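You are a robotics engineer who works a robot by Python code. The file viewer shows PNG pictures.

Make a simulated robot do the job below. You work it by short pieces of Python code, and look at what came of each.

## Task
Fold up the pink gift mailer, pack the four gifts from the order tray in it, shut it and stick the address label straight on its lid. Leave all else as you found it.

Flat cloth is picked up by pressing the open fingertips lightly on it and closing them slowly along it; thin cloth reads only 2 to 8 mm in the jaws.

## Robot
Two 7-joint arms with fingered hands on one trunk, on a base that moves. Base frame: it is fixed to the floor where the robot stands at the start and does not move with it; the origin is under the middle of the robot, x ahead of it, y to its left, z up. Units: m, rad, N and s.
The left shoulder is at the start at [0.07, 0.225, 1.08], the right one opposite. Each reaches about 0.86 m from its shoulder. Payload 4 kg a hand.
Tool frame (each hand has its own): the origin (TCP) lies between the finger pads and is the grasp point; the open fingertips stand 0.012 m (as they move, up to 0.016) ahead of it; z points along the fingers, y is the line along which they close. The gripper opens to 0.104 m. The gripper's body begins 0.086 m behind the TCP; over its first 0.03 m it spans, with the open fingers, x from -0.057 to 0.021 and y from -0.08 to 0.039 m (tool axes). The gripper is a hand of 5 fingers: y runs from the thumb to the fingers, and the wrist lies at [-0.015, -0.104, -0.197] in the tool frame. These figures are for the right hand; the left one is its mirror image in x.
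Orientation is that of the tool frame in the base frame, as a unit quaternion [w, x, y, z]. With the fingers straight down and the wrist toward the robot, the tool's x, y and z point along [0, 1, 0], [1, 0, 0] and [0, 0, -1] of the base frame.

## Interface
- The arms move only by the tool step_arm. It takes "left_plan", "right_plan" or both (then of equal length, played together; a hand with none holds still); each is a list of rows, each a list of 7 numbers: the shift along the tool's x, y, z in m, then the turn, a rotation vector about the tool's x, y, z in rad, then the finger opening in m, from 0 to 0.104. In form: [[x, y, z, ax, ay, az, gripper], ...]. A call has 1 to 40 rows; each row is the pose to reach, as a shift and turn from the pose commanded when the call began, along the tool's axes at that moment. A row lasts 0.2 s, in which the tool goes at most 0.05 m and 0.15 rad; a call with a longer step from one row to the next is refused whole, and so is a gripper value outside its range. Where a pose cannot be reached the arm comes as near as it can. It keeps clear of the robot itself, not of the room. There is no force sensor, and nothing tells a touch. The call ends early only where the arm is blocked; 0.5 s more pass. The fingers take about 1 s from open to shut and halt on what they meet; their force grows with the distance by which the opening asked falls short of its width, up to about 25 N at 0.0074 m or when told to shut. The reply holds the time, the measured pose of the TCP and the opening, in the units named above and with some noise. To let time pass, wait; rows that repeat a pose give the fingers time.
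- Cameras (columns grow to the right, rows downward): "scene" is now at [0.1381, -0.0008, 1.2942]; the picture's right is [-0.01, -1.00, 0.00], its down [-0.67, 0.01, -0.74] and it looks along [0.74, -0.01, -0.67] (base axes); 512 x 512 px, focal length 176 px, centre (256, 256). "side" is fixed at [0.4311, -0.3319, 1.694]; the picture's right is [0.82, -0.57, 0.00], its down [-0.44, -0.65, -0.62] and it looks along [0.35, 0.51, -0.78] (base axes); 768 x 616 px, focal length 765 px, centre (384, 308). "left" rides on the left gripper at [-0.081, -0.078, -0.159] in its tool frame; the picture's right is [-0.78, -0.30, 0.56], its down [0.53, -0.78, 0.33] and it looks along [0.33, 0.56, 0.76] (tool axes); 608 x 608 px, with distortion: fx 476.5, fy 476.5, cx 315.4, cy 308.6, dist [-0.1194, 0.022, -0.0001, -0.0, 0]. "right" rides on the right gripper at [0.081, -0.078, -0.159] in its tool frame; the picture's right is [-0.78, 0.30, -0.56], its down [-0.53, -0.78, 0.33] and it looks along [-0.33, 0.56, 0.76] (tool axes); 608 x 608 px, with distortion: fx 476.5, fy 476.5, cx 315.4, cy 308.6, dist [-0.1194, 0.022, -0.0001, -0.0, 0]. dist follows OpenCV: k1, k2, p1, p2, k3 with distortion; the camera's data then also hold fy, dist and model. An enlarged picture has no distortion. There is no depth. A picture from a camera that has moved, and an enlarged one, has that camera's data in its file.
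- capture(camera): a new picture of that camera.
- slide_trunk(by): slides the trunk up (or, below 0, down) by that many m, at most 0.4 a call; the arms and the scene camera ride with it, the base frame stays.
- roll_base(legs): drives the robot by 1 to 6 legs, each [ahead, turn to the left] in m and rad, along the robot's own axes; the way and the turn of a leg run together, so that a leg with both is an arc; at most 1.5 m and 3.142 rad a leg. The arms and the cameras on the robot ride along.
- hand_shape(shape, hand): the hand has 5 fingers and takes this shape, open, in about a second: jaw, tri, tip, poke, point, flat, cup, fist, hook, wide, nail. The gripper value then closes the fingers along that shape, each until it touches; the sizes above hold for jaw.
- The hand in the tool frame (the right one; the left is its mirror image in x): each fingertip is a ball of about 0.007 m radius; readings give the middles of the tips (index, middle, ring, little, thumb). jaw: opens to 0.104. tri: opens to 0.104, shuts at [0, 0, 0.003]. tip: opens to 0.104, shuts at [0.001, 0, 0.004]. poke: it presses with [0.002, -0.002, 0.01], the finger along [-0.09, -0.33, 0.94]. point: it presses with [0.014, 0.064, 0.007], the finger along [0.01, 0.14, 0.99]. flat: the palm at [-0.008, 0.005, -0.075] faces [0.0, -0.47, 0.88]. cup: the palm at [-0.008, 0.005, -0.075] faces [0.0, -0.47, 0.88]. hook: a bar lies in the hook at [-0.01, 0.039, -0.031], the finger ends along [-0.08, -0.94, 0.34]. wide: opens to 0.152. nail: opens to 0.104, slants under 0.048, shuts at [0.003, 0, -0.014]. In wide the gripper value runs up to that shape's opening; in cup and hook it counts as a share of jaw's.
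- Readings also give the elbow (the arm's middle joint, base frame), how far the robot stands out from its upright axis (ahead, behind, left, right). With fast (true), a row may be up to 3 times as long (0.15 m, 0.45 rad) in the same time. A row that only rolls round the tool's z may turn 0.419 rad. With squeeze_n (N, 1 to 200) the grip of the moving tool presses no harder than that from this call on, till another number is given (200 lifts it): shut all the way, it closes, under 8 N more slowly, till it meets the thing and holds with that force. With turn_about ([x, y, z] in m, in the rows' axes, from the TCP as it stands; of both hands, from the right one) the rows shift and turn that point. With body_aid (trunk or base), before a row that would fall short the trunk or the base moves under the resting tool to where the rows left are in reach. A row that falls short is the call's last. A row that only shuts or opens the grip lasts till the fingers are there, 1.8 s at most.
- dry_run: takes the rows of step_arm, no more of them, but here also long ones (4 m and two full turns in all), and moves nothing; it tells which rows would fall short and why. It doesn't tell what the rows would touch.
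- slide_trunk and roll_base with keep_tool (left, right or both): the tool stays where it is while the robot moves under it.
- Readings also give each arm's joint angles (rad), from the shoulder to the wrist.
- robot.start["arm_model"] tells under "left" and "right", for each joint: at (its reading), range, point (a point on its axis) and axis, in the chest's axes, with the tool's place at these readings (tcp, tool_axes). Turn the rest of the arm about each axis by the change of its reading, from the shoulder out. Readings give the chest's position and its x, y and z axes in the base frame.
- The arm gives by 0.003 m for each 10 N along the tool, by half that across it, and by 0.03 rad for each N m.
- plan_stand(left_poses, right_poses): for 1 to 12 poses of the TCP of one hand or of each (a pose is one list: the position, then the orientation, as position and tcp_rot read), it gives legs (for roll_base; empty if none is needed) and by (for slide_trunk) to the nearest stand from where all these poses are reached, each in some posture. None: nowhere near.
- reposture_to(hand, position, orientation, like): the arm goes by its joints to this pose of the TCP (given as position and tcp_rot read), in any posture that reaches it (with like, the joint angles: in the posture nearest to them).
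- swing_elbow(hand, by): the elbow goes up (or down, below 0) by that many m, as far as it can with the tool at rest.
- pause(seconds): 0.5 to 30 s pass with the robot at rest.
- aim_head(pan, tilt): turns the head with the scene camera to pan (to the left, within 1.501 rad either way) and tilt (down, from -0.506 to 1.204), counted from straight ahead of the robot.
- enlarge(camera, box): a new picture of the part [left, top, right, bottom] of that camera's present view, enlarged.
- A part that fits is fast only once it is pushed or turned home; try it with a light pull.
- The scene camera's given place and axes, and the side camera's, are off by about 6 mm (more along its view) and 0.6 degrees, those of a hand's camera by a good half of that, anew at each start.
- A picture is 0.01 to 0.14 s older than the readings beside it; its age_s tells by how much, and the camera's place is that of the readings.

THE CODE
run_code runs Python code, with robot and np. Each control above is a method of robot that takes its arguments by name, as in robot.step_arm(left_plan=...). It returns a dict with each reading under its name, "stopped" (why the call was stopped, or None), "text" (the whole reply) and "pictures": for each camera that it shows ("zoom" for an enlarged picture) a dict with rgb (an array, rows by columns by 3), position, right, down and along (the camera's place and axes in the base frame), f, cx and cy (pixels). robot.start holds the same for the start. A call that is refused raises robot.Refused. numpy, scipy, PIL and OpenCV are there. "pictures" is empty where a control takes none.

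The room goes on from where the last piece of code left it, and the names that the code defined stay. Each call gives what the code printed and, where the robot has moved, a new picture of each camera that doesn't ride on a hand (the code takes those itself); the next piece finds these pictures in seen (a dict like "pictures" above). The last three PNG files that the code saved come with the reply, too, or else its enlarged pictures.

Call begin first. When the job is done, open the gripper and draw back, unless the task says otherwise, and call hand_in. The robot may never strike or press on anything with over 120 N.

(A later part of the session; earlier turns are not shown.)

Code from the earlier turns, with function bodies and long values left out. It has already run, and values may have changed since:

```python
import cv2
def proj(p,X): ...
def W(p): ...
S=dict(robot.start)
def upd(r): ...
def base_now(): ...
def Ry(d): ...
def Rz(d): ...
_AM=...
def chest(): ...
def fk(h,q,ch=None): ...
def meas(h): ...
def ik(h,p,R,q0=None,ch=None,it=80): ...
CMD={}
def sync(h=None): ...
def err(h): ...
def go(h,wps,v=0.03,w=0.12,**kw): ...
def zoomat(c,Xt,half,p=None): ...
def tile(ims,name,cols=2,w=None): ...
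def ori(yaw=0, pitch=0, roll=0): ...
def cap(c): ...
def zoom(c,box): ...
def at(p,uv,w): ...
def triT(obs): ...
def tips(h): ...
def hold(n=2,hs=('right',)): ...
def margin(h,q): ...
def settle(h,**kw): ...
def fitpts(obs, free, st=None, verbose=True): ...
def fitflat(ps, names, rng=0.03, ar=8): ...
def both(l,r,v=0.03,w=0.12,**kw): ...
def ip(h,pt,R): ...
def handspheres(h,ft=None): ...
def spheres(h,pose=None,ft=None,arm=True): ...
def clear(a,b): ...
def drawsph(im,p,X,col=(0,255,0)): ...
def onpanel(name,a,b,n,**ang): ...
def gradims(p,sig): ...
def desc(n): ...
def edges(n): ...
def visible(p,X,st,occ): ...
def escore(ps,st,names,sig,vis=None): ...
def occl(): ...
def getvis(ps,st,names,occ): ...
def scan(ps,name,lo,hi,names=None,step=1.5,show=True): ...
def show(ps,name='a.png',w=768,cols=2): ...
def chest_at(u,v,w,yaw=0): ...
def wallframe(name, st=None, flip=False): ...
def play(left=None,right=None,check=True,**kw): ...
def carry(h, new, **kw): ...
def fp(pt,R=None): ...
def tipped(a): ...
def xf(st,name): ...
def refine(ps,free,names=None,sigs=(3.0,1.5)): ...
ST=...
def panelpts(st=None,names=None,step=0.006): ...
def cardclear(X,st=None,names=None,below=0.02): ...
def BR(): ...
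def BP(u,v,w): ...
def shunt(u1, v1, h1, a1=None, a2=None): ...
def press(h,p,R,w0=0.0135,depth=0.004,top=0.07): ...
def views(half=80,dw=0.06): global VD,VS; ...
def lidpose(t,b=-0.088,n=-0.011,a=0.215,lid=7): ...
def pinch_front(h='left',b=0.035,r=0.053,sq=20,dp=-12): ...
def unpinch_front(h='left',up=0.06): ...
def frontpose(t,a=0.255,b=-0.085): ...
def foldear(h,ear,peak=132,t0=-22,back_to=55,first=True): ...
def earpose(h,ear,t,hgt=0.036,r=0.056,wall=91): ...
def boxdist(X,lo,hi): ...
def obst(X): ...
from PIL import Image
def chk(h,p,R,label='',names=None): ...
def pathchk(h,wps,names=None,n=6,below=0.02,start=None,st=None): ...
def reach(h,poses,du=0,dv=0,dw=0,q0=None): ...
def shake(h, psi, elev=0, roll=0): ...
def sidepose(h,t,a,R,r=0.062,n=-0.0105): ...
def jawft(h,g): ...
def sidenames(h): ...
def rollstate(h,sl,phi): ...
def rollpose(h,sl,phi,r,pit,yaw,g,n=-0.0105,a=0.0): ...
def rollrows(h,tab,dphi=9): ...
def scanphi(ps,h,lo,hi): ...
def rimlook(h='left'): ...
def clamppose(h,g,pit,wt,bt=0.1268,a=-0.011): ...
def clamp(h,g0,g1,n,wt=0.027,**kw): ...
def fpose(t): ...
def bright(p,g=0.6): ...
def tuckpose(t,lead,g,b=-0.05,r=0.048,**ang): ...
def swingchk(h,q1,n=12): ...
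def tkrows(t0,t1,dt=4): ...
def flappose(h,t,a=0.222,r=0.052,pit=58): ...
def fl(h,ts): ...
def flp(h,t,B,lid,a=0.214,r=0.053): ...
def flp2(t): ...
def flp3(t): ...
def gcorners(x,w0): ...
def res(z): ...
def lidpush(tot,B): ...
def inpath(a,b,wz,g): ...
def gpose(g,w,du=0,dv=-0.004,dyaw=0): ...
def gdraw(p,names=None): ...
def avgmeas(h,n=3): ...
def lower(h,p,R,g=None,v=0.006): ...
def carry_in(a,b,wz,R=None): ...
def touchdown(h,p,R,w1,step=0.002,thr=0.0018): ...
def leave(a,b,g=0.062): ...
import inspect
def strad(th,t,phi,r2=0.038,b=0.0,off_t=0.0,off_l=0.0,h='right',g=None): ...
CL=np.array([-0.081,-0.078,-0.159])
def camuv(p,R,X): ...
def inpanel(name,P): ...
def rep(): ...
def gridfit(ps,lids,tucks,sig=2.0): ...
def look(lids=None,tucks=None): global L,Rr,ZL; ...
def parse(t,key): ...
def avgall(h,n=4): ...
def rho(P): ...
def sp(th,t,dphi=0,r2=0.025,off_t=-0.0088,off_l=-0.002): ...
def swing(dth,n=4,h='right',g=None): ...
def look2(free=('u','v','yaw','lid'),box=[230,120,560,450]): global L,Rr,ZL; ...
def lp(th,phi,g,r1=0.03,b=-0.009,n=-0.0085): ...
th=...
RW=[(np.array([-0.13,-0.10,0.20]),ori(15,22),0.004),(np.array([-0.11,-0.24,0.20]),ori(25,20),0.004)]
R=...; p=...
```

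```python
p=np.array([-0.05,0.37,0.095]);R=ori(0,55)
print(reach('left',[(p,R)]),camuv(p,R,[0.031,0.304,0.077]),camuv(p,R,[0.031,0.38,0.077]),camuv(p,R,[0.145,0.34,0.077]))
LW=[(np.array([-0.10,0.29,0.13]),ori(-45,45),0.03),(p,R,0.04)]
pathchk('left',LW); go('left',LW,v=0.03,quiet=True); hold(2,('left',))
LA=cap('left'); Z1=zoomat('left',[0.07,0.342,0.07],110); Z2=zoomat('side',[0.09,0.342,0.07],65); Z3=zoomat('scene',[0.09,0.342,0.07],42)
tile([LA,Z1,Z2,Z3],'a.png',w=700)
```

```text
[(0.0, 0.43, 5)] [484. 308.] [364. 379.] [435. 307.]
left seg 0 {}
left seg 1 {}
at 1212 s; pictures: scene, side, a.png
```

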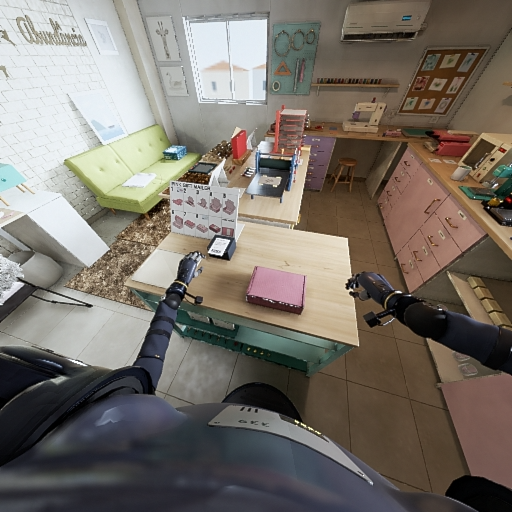

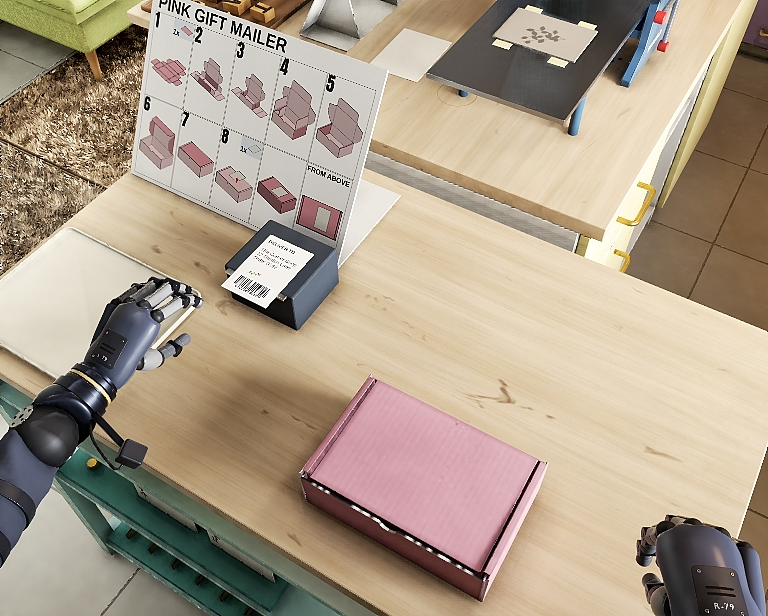

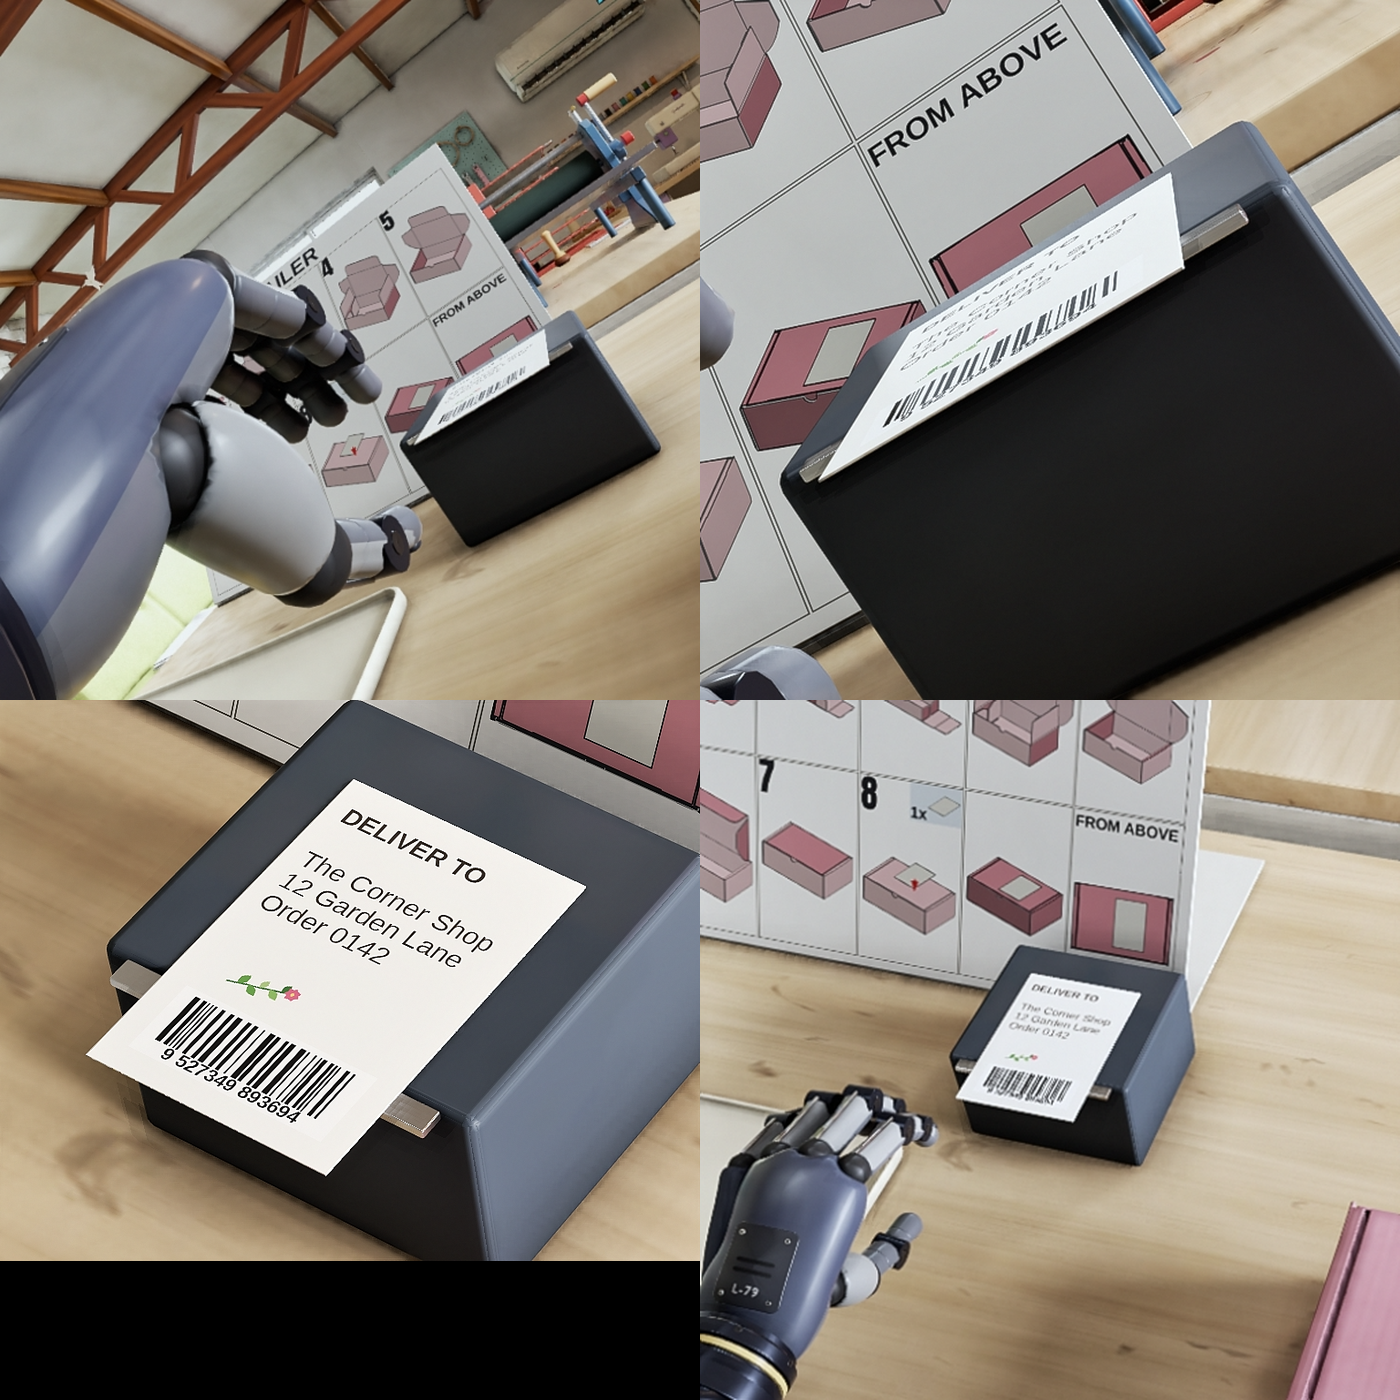

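```python
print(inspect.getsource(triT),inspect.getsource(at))
from scipy.ndimage import map_coordinates, gaussian_filter
def quad(p,C,rng=5,chan=2,sign=1):
    im=gaussian_filter(np.asarray(p['rgb']).astype(float)[...,chan],0.8); C=np.array(C,float); c0=C.mean(0); lines=[]
    for i in range(4):
        a,b=C[i],C[(i+1)%4]; d=(b-a)/np.linalg.norm(b-a); n=np.array([-d[1],d[0]])
        if n@(a-c0)<0: n=-n
        pts=[]
        for s in np.linspace(0.08,0.92,40):
            q=a+(b-a)*s; k=np.arange(-rng,rng+.01,0.25); xy=q+k[:,None]*n
            v=map_coordinates(im,[xy[:,1]-0.5,xy[:,0]-0.5],order=1); g=-sign*np.gradient(v); pts.append(xy[g.argmax()])
        vx,vy,x0,y0=cv2.fitLine(np.array(pts,np.float32),cv2.DIST_HUBER,0.5,0.01,0.01).ravel(); lines.append(np.cross([x0,y0,1],[x0+vx,y0+vy,1]))
    out=[np.cross(lines[i-1],lines[i]) for i in range(4)]; return np.array([o[:2]/o[2] for o in out])
def sc(p,C): return np.array(C,float)*p['rgb'].shape[1]/700
q2=quad(Z2,sc(Z2,[(354,79),(586,186),(328,475),(86,356)])); q3=quad(Z3,sc(Z3,[(331,274),(440,293),(373,422),(257,398)]),rng=4)
q1=sc(Z1,[(205,335),(471,174),(484,268),(120,480)])
print(q2,q3)
for i in range(4):
    print(i,triT([(Z2,q2[i]),(Z3,q3[i])]), triT([(Z2,q2[i]),(Z3,q3[i]),(Z1,q1[i])]) if i else '')
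print('bar R top front',triT([(Z2,sc(Z2,(426,432))),(Z1,sc(Z1,(546,209)))]))
print('disp front R bottom',at(Z2,sc(Z2,(497,566)),0.0),at(Z3,sc(Z3,(440,466)),0.0),'L',at(Z3,sc(Z3,(272,431)),0.0))
```

```text
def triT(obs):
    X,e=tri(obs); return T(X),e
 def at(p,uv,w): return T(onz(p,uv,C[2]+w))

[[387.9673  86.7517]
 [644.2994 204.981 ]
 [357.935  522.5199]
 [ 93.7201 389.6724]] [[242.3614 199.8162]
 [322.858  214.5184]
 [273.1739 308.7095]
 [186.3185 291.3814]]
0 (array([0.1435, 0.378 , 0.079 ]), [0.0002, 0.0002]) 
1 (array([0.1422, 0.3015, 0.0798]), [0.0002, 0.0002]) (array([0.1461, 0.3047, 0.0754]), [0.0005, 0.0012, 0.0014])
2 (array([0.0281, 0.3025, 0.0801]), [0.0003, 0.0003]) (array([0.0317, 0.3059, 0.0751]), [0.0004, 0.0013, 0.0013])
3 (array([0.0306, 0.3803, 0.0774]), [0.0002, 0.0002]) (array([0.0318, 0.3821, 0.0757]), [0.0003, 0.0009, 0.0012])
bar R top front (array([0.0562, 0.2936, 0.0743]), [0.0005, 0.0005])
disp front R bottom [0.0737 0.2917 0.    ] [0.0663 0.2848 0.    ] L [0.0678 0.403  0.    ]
at 1212 s; pictures: none, as the robot has not moved
```

```python
ZB=zoom('side',[290,188,352,244]); Image.fromarray(ZB['rgb']).save('a.png'); print(ZB['rgb'].shape)
pick=(np.array([0.042,0.344,0.0755]),ori(0,67)); place=(BP(-0.045,-0.02,0.118),BR()@ori(0,67))
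for du in (0,-0.06):
  for dv in (0,-0.1):
    for dw in (0,-0.1,-0.2):
        print(du,dv,dw,reach('left',[pick],du,dv,dw),reach('left',[place],du,dv,dw))
print(obst(spheres('left',pick,ft=jawft('left',0.0))))
```

```text
(616, 768, 3)
0 0 0 [(0.0, 0.4, 7)] [(0.045, 0.03, 7)]
0 0 -0.1 [(0.0, 0.49, 5)] [(0.035, 0.03, 7)]
0 0 -0.2 [(0.0, 0.54, 5)] [(0.0, 0.07, 2)]
0 -0.1 0 [(0.012, 0.33, 4)] [(0.0, 0.03, 2)]
0 -0.1 -0.1 [(0.0, 0.44, 5)] [(0.0, 0.03, 2)]
0 -0.1 -0.2 [(0.0, 0.48, 5)] [(0.0, 0.3, 2)]
-0.06 0 0 [(0.016, 0.3, 7)] [(0.045, 0.03, 7)]
-0.06 0 -0.1 [(0.0, 0.49, 5)] [(0.035, 0.03, 7)]
-0.06 0 -0.2 [(0.0, 0.57, 5)] [(0.0, 0.03, 2)]
-0.06 -0.1 0 [(0.049, 0.33, 4)] [(0.0, 0.03, 2)]
-0.06 -0.1 -0.1 [(0.0, 0.45, 5)] [(0.0, 0.03, 2)]
-0.06 -0.1 -0.2 [(0.0, 0.5, 5)] [(0.0, 0.35, 2)]
{'disp': -0.008, 'tray': 0.036, 'board': 0.124, 'table': 0.015}
at 1212 s; pictures: a.png
```

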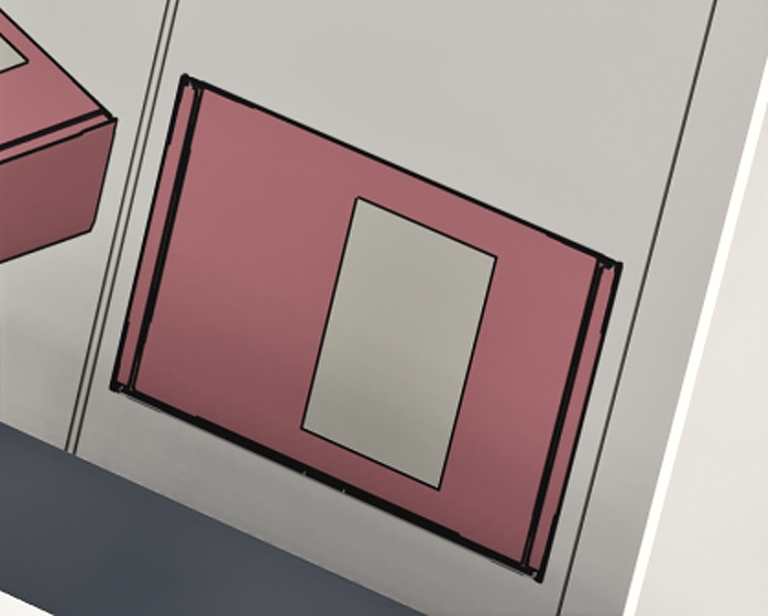

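```python
Hm=cv2.getPerspectiveTransform(np.float32([(183,75),(622,265),(541,580),(111,388)]),np.float32([(0.078,0.121),(0.078,-0.121),(-0.078,-0.121),(-0.078,0.121)]))
Q=cv2.perspectiveTransform(np.float32([[(357,197),(496,258),(439,490),(301,428),(305,473),(344,491)]]),Hm)[0]; print(Q,Q[:4].mean(0))
print(base_now(),S['trunk travel left (down, up)'] if 'trunk travel left (down, up)' in S else '')
print(_AM['left']['rng'],S['left_joint angles'])
```

```text
[[ 0.0573  0.0184]
 [ 0.057  -0.0583]
 [-0.0579 -0.0588]
 [-0.0576  0.0186]
 [-0.0773  0.011 ]
 [-0.0775 -0.011 ]] [-0.0003 -0.02  ]
(np.float64(-0.6157382821152091), np.float64(-0.03303162027226518), np.float64(0.010394333261389277)) [-0.839, 0.101]
[[-1.1519  2.9671]
 [-0.4014  2.5656]
 [-2.5656  2.5656]
 [ 0.0349  2.5133]
 [-2.8623  2.8623]
 [-2.0071  2.0071]
 [-3.002   3.002 ]] [-0.059, 0.222, 0.314, 1.358, 2.361, -0.429, -2.155]
at 1212 s; pictures: none, as the robot has not moved
```

```python
def reachb(h,poses,u,v,hd,cw,q0=None):
    ch=(np.array([u,v,cw]),Rz(hd)); q=q0; out=[]
    for p in poses:
        q,e=ik(h,np.array(p[0],float),p[1],q,ch); out.append((round(e,3),round(float(margin(h,q).min()),2),int(margin(h,q).argmin())+1))
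    return out,q
print(chest())
pin=(BP(0.045,-0.02,0.09),BR()@ori(65,30))
for cw in (0.42,0.36,0.30):
    print(cw,'pick',reachb('left',[pick],-0.616,-0.033,0.6,cw)[0])
    for (u,v,hd) in ((-0.616,-0.033,-15),(-0.616,-0.033,-30),(-0.70,-0.033,-15),(-0.70,-0.033,-25),(-0.616,-0.15,0),(-0.65,-0.17,0),(-0.65,-0.12,-10)):
        a,q=reachb('left',[place],u,v,hd,cw); print('   ',u,v,hd,a,reachb('right',[pin],u,v,hd,cw)[0],'pick',reachb('left',[pick],u,v,hd,cw)[0],'elbow',fk('left',q,(np.array([u,v,cw]),Rz(hd)))[2][3])
```

```text
(array([-0.6162, -0.0334,  0.5242]), array([[ 1.    , -0.0112,  0.0002],
       [ 0.0112,  1.    , -0.0002],
       [-0.0002,  0.0002,  1.    ]]))
0.42 pick [(0.0, 0.49, 5)]
    -0.616 -0.033 -15 [(0.043, 0.03, 7)] [(0.0, 0.49, 3)] pick [(0.0, 0.39, 5)] elbow [-0.6345  0.0812  0.135 ]
    -0.616 -0.033 -30 [(0.055, 0.03, 7)] [(0.0, 0.03, 2)] pick [(0.0, 0.28, 5)] elbow [-0.6224  0.0977  0.1439]
    -0.7 -0.033 -15 [(0.031, 0.03, 7)] [(0.0, 0.09, 2)] pick [(0.0, 0.43, 5)] elbow [-0.6399  0.0619  0.1133]
    -0.7 -0.033 -25 [(0.031, 0.03, 7)] [(0.036, 0.03, 2)] pick [(0.0, 0.36, 5)] elbow [-0.6371  0.0593  0.1144]
    -0.616 -0.15 0 [(0.0, 0.03, 2)] [(0.0, 0.64, 2)] pick [(0.0, 0.43, 5)] elbow [-0.6421 -0.0441  0.1269]
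    -0.65 -0.17 0 [(0.0, 0.08, 2)] [(0.0, 0.51, 2)] pick [(0.0, 0.43, 5)] elbow [-0.6423 -0.049   0.1124]
    -0.65 -0.12 -10 [(0.0, 0.03, 2)] [(0.0, 0.33, 2)] pick [(0.0, 0.4, 5)] elbow [-0.6456 -0.0118  0.1228]
0.36 pick [(0.0, 0.53, 5)]
    -0.616 -0.033 -15 [(0.037, 0.03, 7)] [(0.0, 0.39, 3)] pick [(0.0, 0.42, 5)] elbow [-0.6348  0.0795  0.0756]
    -0.616 -0.033 -30 [(0.049, 0.03, 7)] [(0.0, 0.04, 2)] pick [(0.0, 0.31, 5)] elbow [-0.6238  0.097   0.0849]
    -0.7 -0.033 -15 [(0.0, 0.21, 2)] [(0.0, 0.13, 3)] pick [(0.0, 0.46, 5)] elbow [-0.6207  0.1117  0.0373]
    -0.7 -0.033 -25 [(0.0, 0.19, 2)] [(0.022, 0.03, 2)] pick [(0.0, 0.38, 5)] elbow [-0.6251  0.1024  0.0425]
    -0.616 -0.15 0 [(0.0, 0.17, 2)] [(0.0, 0.63, 3)] pick [(0.0, 0.45, 5)] elbow [-0.6436 -0.0036  0.0541]
    -0.65 -0.17 0 [(0.0, 0.28, 2)] [(0.0, 0.52, 3)] pick [(0.0, 0.45, 5)] elbow [-0.6407  0.0127  0.0378]
    -0.65 -0.12 -10 [(0.0, 0.05, 2)] [(0.0, 0.35, 2)] pick [(0.0, 0.41, 5)] elbow [-0.6444 -0.0083  0.0612]
0.3 pick [(0.0, 0.53, 5)]
    -0.616 -0.033 -15 [(0.0, 0.03, 2)] [(0.0, 0.26, 3)] pick [(0.0, 0.43, 5)] elbow [-0.6262  0.0742  0.013 ]
    -0.616 -0.033 -30 [(0.0, 0.04, 2)] [(0.0, 0.03, 2)] pick [(0.0, 0.32, 5)] elbow [-0.6237  0.0948  0.025 ]
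    -0.7 -0.033 -15 [(0.0, 0.11, 2)] [(0.0, 0.03, 3)] pick [(0.0, 0.48, 5)] elbow [-0.6156  0.0766 -0.0155]
    -0.7 -0.033 -25 [(0.0, 0.11, 2)] [(0.03, 0.03, 3)] pick [(0.0, 0.4, 5)] elbow [-0.6169  0.0729 -0.0145]
    -0.616 -0.15 0 [(0.0, 0.22, 4)] [(0.0, 0.57, 3)] pick [(0.0, 0.46, 5)] elbow [-0.6061  0.0947 -0.0245]
    -0.65 -0.17 0 [(0.0, 0.29, 4)] [(0.0, 0.41, 3)] pick [(0.0, 0.47, 5)] elbow [-0.6012  0.1066 -0.0258]
    -0.65 -0.12 -10 [(0.0, 0.22, 4)] [(0.0, 0.24, 3)] pick [(0.0, 0.43, 5)] elbow [-0.6083  0.0892 -0.0239]
at 1212 s; pictures: none, as the robot has not moved
```

```python
LW=[(np.array([-0.10,0.35,0.19]),ori(0,55),0.03)]
pathchk('left',LW); go('left',LW,v=0.03,quiet=True)
r=shunt(-0.645,-0.17,2); print(r['stopped'],meas('left')[0],meas('right')[0])
```

```text
left seg 0 {}
[-0.131   0.0773] (np.float64(-0.6434936257668937), np.float64(-0.17423548317543397), np.float64(0.040394333261389304))
None [-0.1363  0.2252  0.1905] [-0.1291 -0.3597  0.2013]
at 1223 s; pictures: scene, side
```

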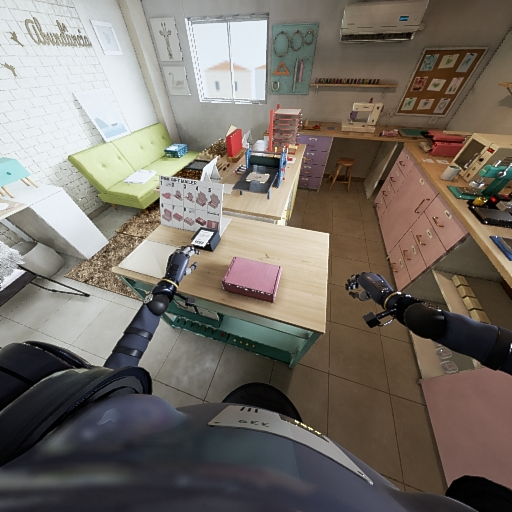

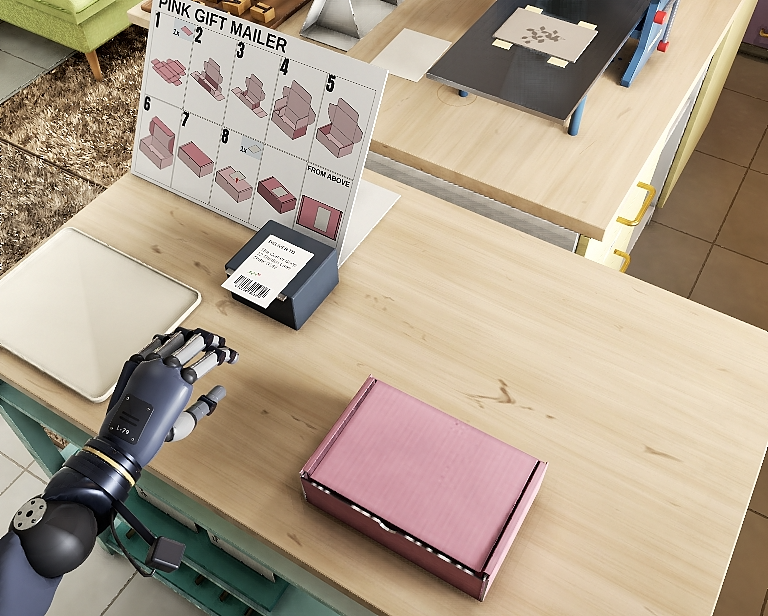

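```python
r=upd(robot.slide_trunk(by=-0.14,keep_tool='both')); sync(); print(r['stopped'],chest()[0],meas('left')[0],meas('right')[0],S['left_joint angles'],S['right_joint angles'])
Rp=ori(0,67)
LW=[(np.array([-0.06,0.33,0.13]),Rp,0.03),(np.array([-0.01,0.344,0.078]),Rp,0.03)]
pathchk('left',LW+[pick]); print(reach('left',LW+[pick,place]))
q,e=ik('left',*pick); print(q,fk('left',q)[2][[3,5]]); q,e=ik('left',*place,q); print(q,fk('left',q)[2][[3,5]])
```

```text
None [-0.6408 -0.1713  0.3858] [-0.137   0.2242  0.1926] [-0.1288 -0.3591  0.2008] [-0.429, 0.913, 0.201, 2.192, 2.662, 0.368, -1.772] [1.545, 1.311, -1.676, 2.302, 0.712, -0.723, 0.962]
left seg 0 {}
left seg 1 {'disp': (0.025, np.float64(1.0)), 'table': (0.022, np.float64(1.0))}
left seg 2 {'disp': (-0.007, np.float64(1.0)), 'table': (0.015, np.float64(0.83))}
[(0.0, 0.45, 5), (0.0, 0.45, 5), (0.0, 0.47, 5), (0.0, 0.16, 2)]
[ 0.4545  0.4014  0.3246  0.8452  2.3935 -0.6747 -2.1714] [[-0.4371  0.1975  0.1235]
 [-0.1804  0.359   0.0565]]
[-0.2733 -0.2366 -0.0405  1.9968  2.0781 -0.1396 -2.299 ] [[-0.6445 -0.0245  0.0718]
 [-0.3363  0.003   0.0989]]
at 1226 s; pictures: scene, side
```

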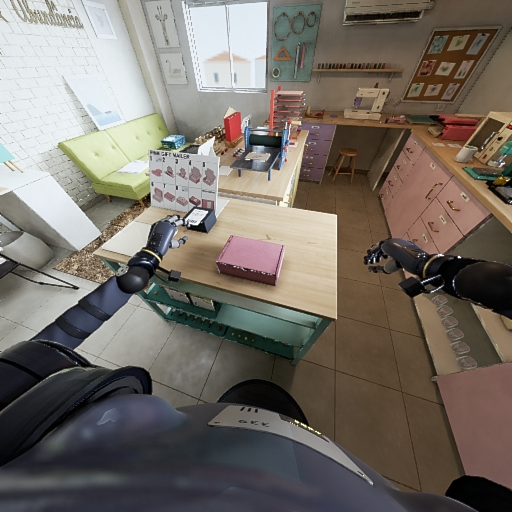

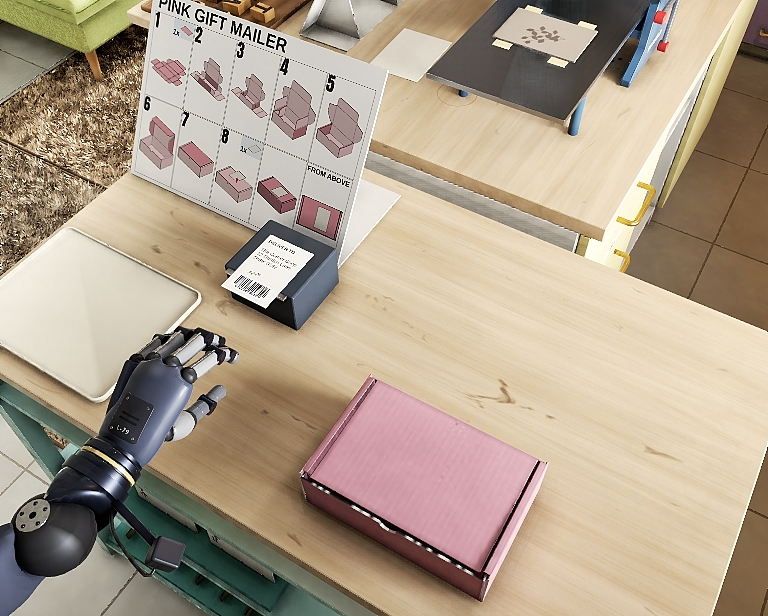

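```python
Rp=ori(0,66)
go('left',[(np.array([-0.06,0.33,0.13]),Rp,0.03),(np.array([-0.02,0.344,0.09]),Rp,0.03)],v=0.025,quiet=True)
go('left',[(np.array([0.005,0.344,0.0775]),Rp,0.03)],v=0.012,quiet=True); settle('left',quiet=True); print(err('left'),tips('left'))
LAB=np.array([[0.146,0.381,0.0755],[0.146,0.305,0.0755],[0.0317,0.306,0.0755],[0.0317,0.382,0.0755]])
def drawpoly(p,P,col=(255,0,0),im=None):
    im=np.ascontiguousarray(np.asarray(p['rgb'] if im is None else im).astype(np.uint8)).copy()
    Q=np.concatenate([np.linspace(P[i],P[(i+1)%len(P)],6) for i in range(len(P))]); uv=proj(p,W(Q))-0.5
    cv2.polylines(im,[np.round(uv*16).astype(np.int32)],True,col,1,cv2.LINE_AA,4); return im
def lablook():
    global LA,Z1,Z2,Z3
    LA=cap('left'); Z1=zoomat('left',[0.05,0.344,0.075],140); Z2=zoomat('side',[0.04,0.344,0.07],90); Z3=zoomat('scene',[0.04,0.344,0.07],50)
    tile([LA,drawpoly(Z1,LAB),drawpoly(Z2,LAB),drawpoly(Z3,LAB)],'a.png',w=700)
lablook()
```

```text
(array([ 0.0003,  0.0003, -0.0007]), array([-0.0016, -0.0001,  0.0012])) [[ 0.0174  0.3377  0.0947]
 [ 0.0176  0.3553  0.0962]
 [ 0.0147  0.3725  0.0977]
 [ 0.0043  0.3875  0.1034]
 [-0.0012  0.3438  0.0552]]
at 1230 s; pictures: scene, side, a.png
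```

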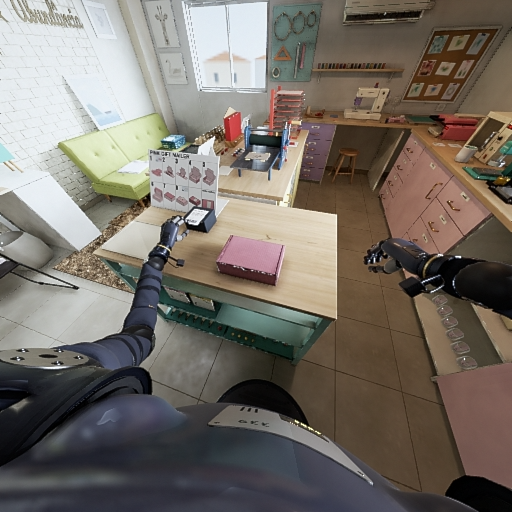

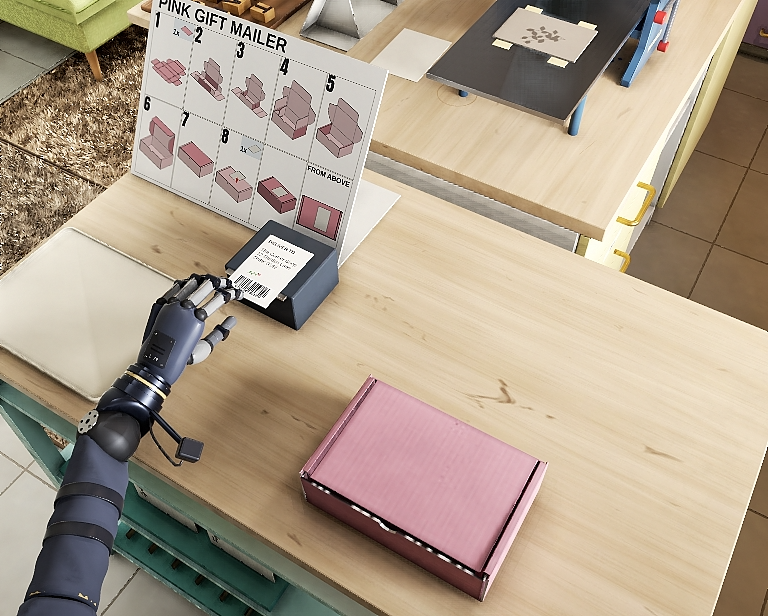

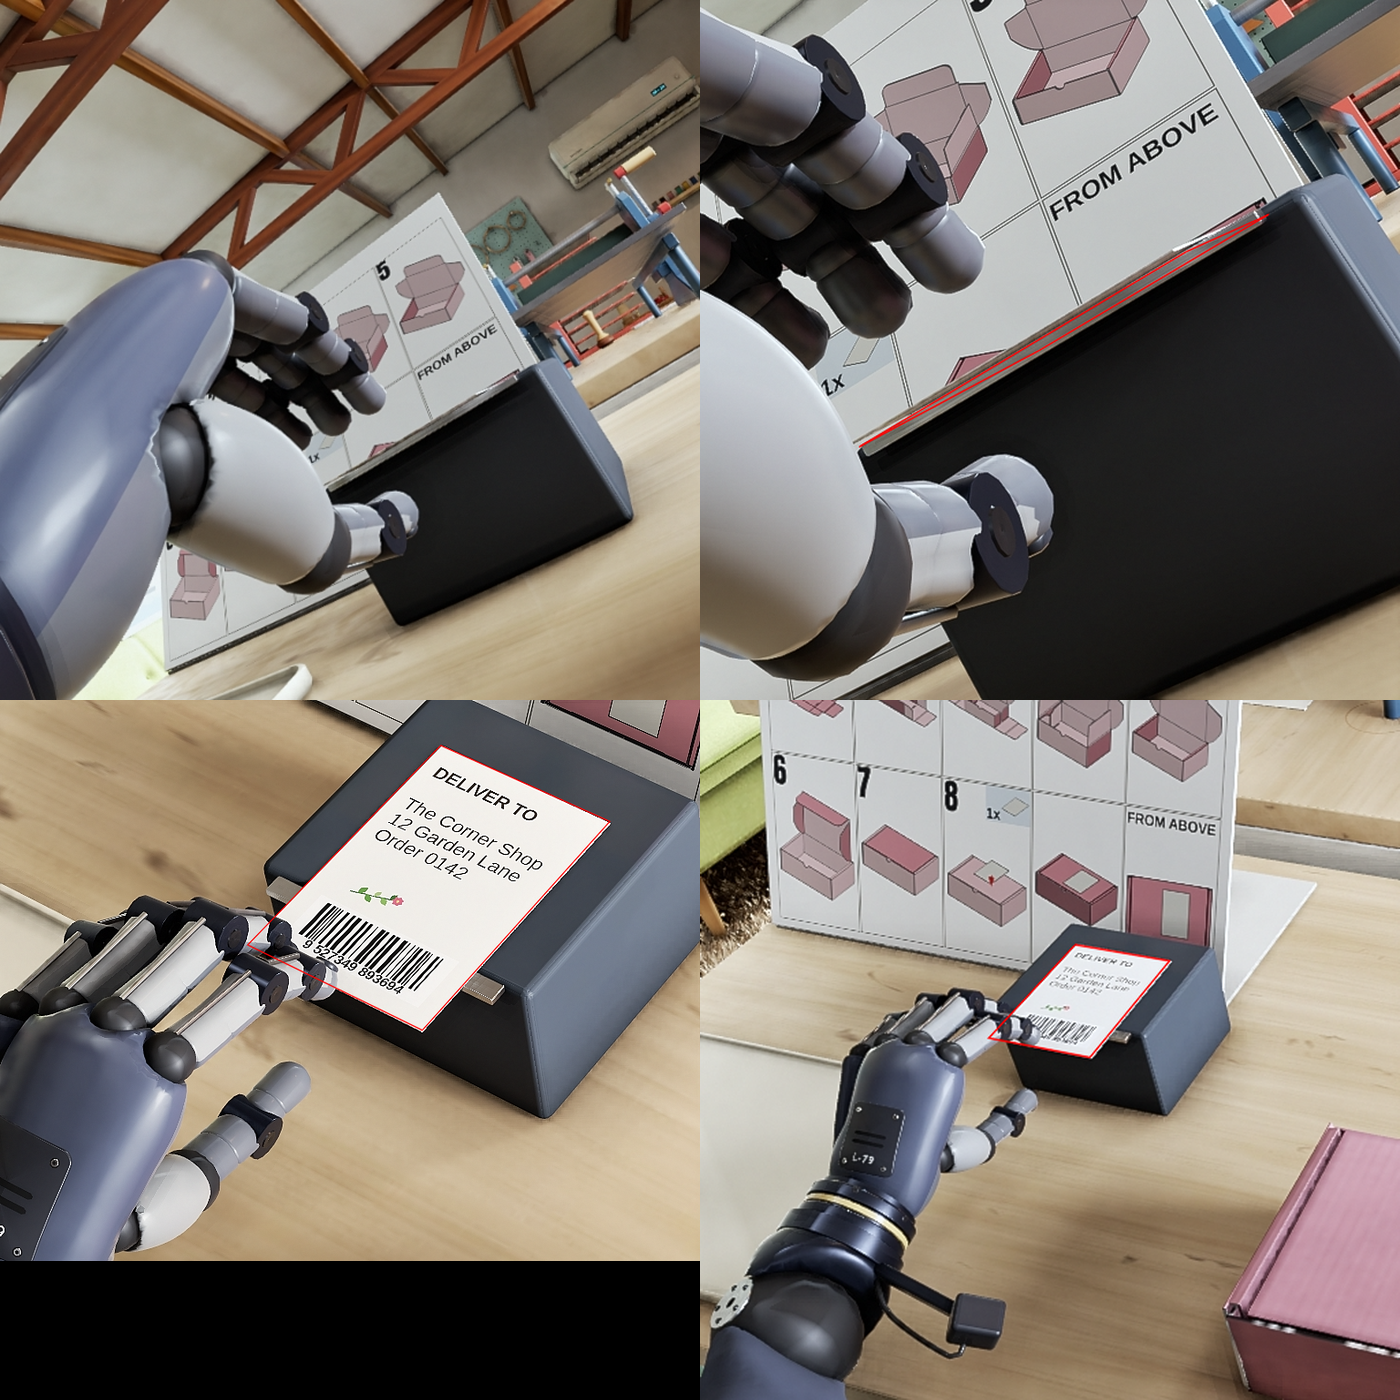

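```python
go('left',[(np.array([0.043,0.344,0.0785]),Rp,0.026)],v=0.008,quiet=True); hold(1,('left',)); print(err('left')[0])
go('left',[(None,None,0.012)],quiet=True); hold(2,('left',)); print(S['left_finger_gap'],tips('left')[[0,1,4]])
lablook()
```

```text
[-0.0009 -0.     -0.0004]
0.0125 [[0.051  0.3373 0.0881]
 [0.0515 0.3547 0.0886]
 [0.0396 0.343  0.0633]]
at 1234 s; pictures: scene, side, a.png
```

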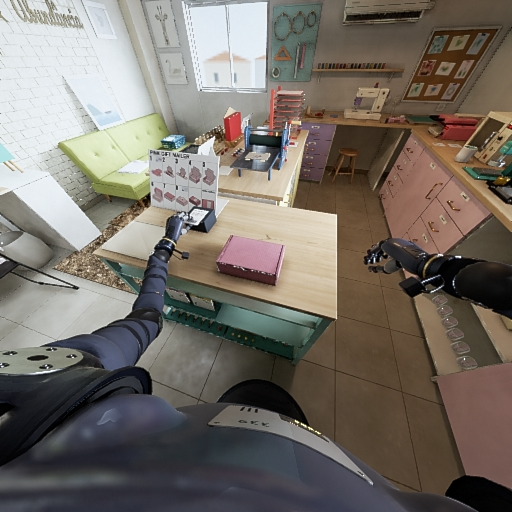

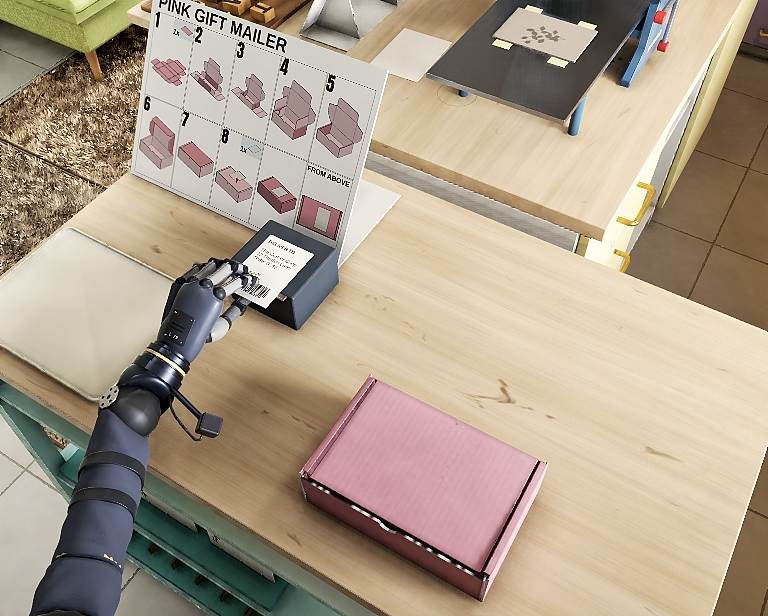

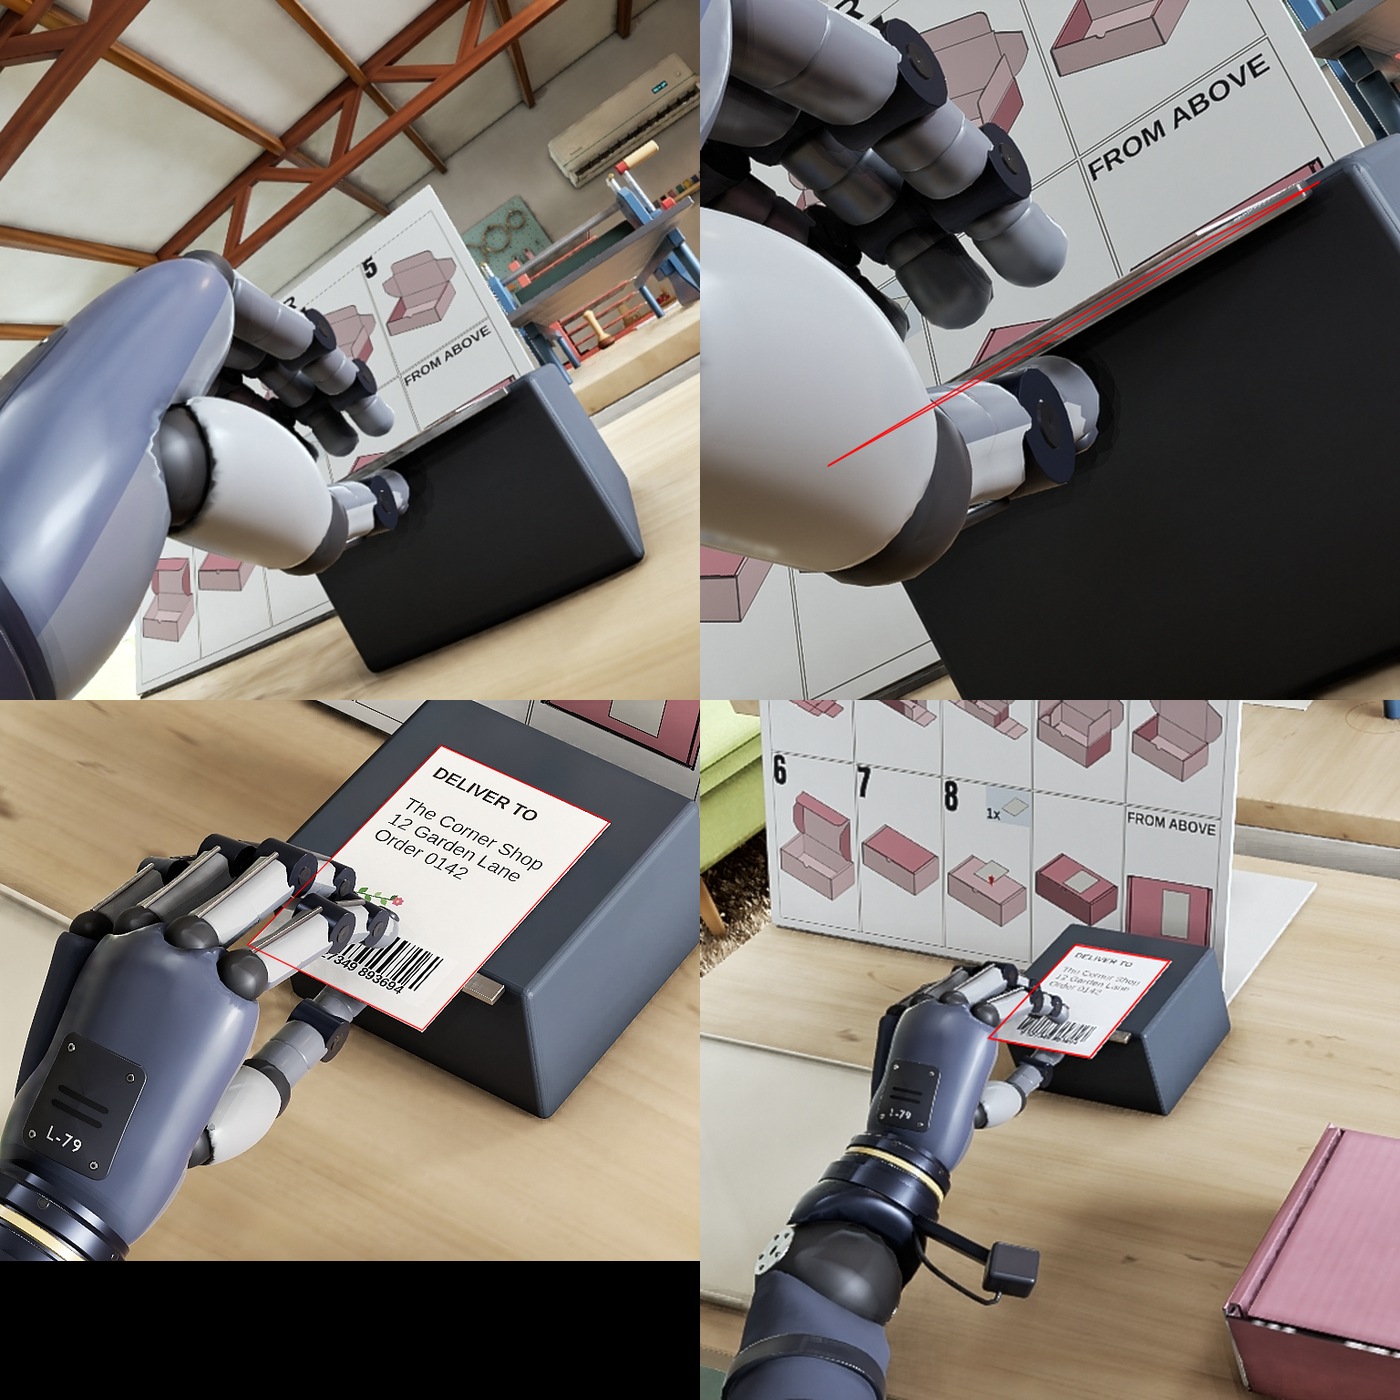

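```python
go('left',[(np.array([0.0445,0.344,0.0795]),Rp,0.007)],v=0.002,quiet=True,squeeze_n=12)
go('left',[(None,None,0.0)],quiet=True); hold(3,('left',)); print(S['left_finger_gap'],err('left'),tips('left')[[0,1,4]])
lablook()
```

```text
0.0073 (array([-0.0002,  0.0001, -0.0009]), array([-0.001 , -0.001 ,  0.0003])) [[0.0505 0.338  0.085 ]
 [0.0498 0.3549 0.0864]
 [0.0433 0.3423 0.074 ]]
at 1236 s; pictures: scene, side, a.png
```

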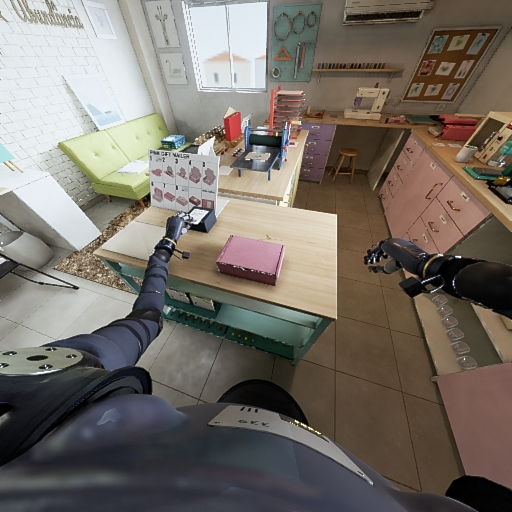

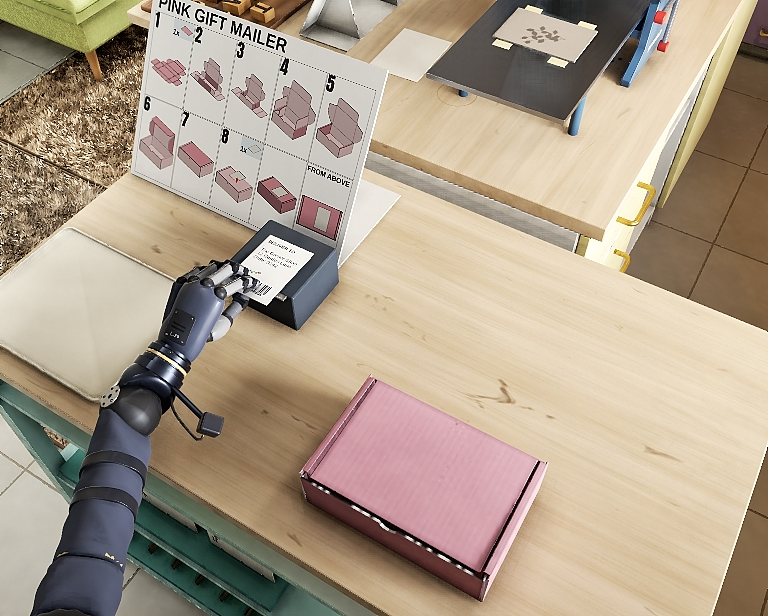

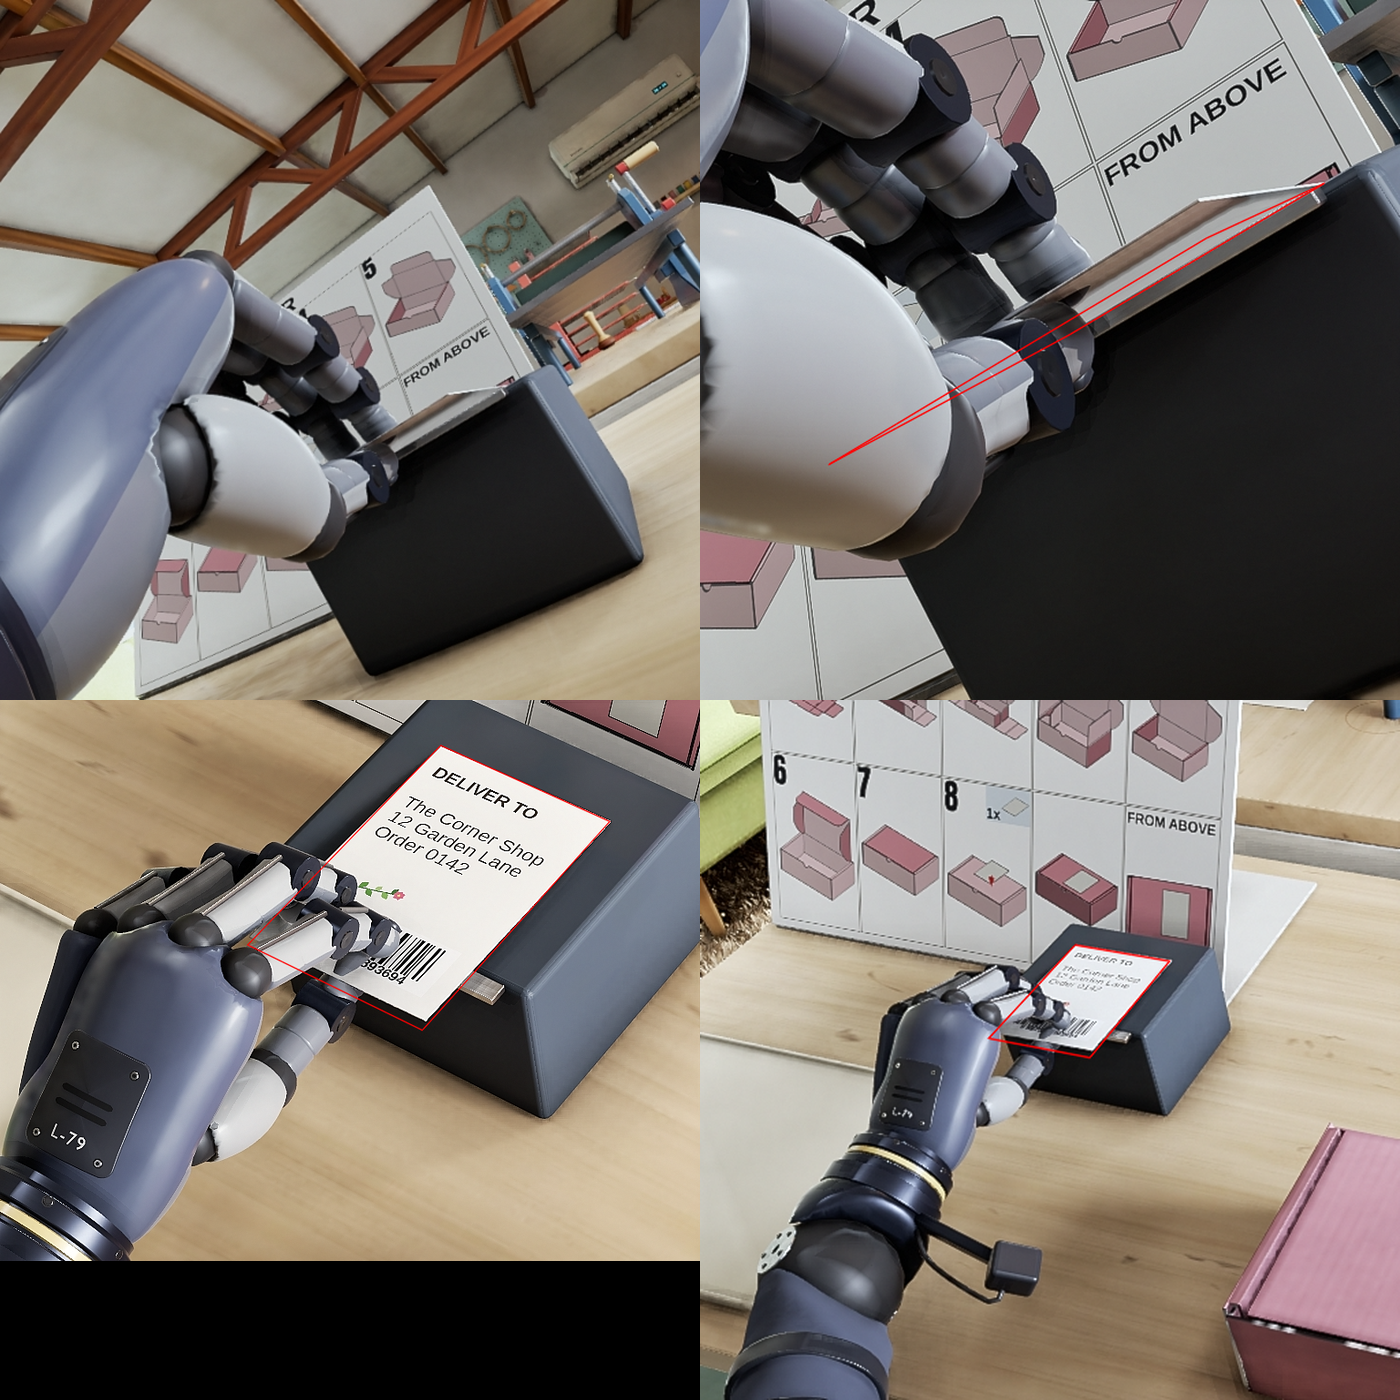

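```python
hold(1,('left',)); print(S['left_finger_gap'])
go('left',[(np.array([0.0455,0.344,0.089]),Rp),(np.array([0.0475,0.344,0.099]),Rp)],v=0.003,quiet=True); hold(1,('left',)); print(S['left_finger_gap'],err('left'),tips('left')[[0,1,4]])
lablook()
```

```text
0.0073
0.0073 (array([0.    , 0.0009, 0.0015]), array([-0.0015, -0.0013, -0.002 ])) [[0.0538 0.3388 0.1069]
 [0.0531 0.3557 0.1083]
 [0.0466 0.3431 0.0959]]
at 1239 s; pictures: scene, side, a.png
```

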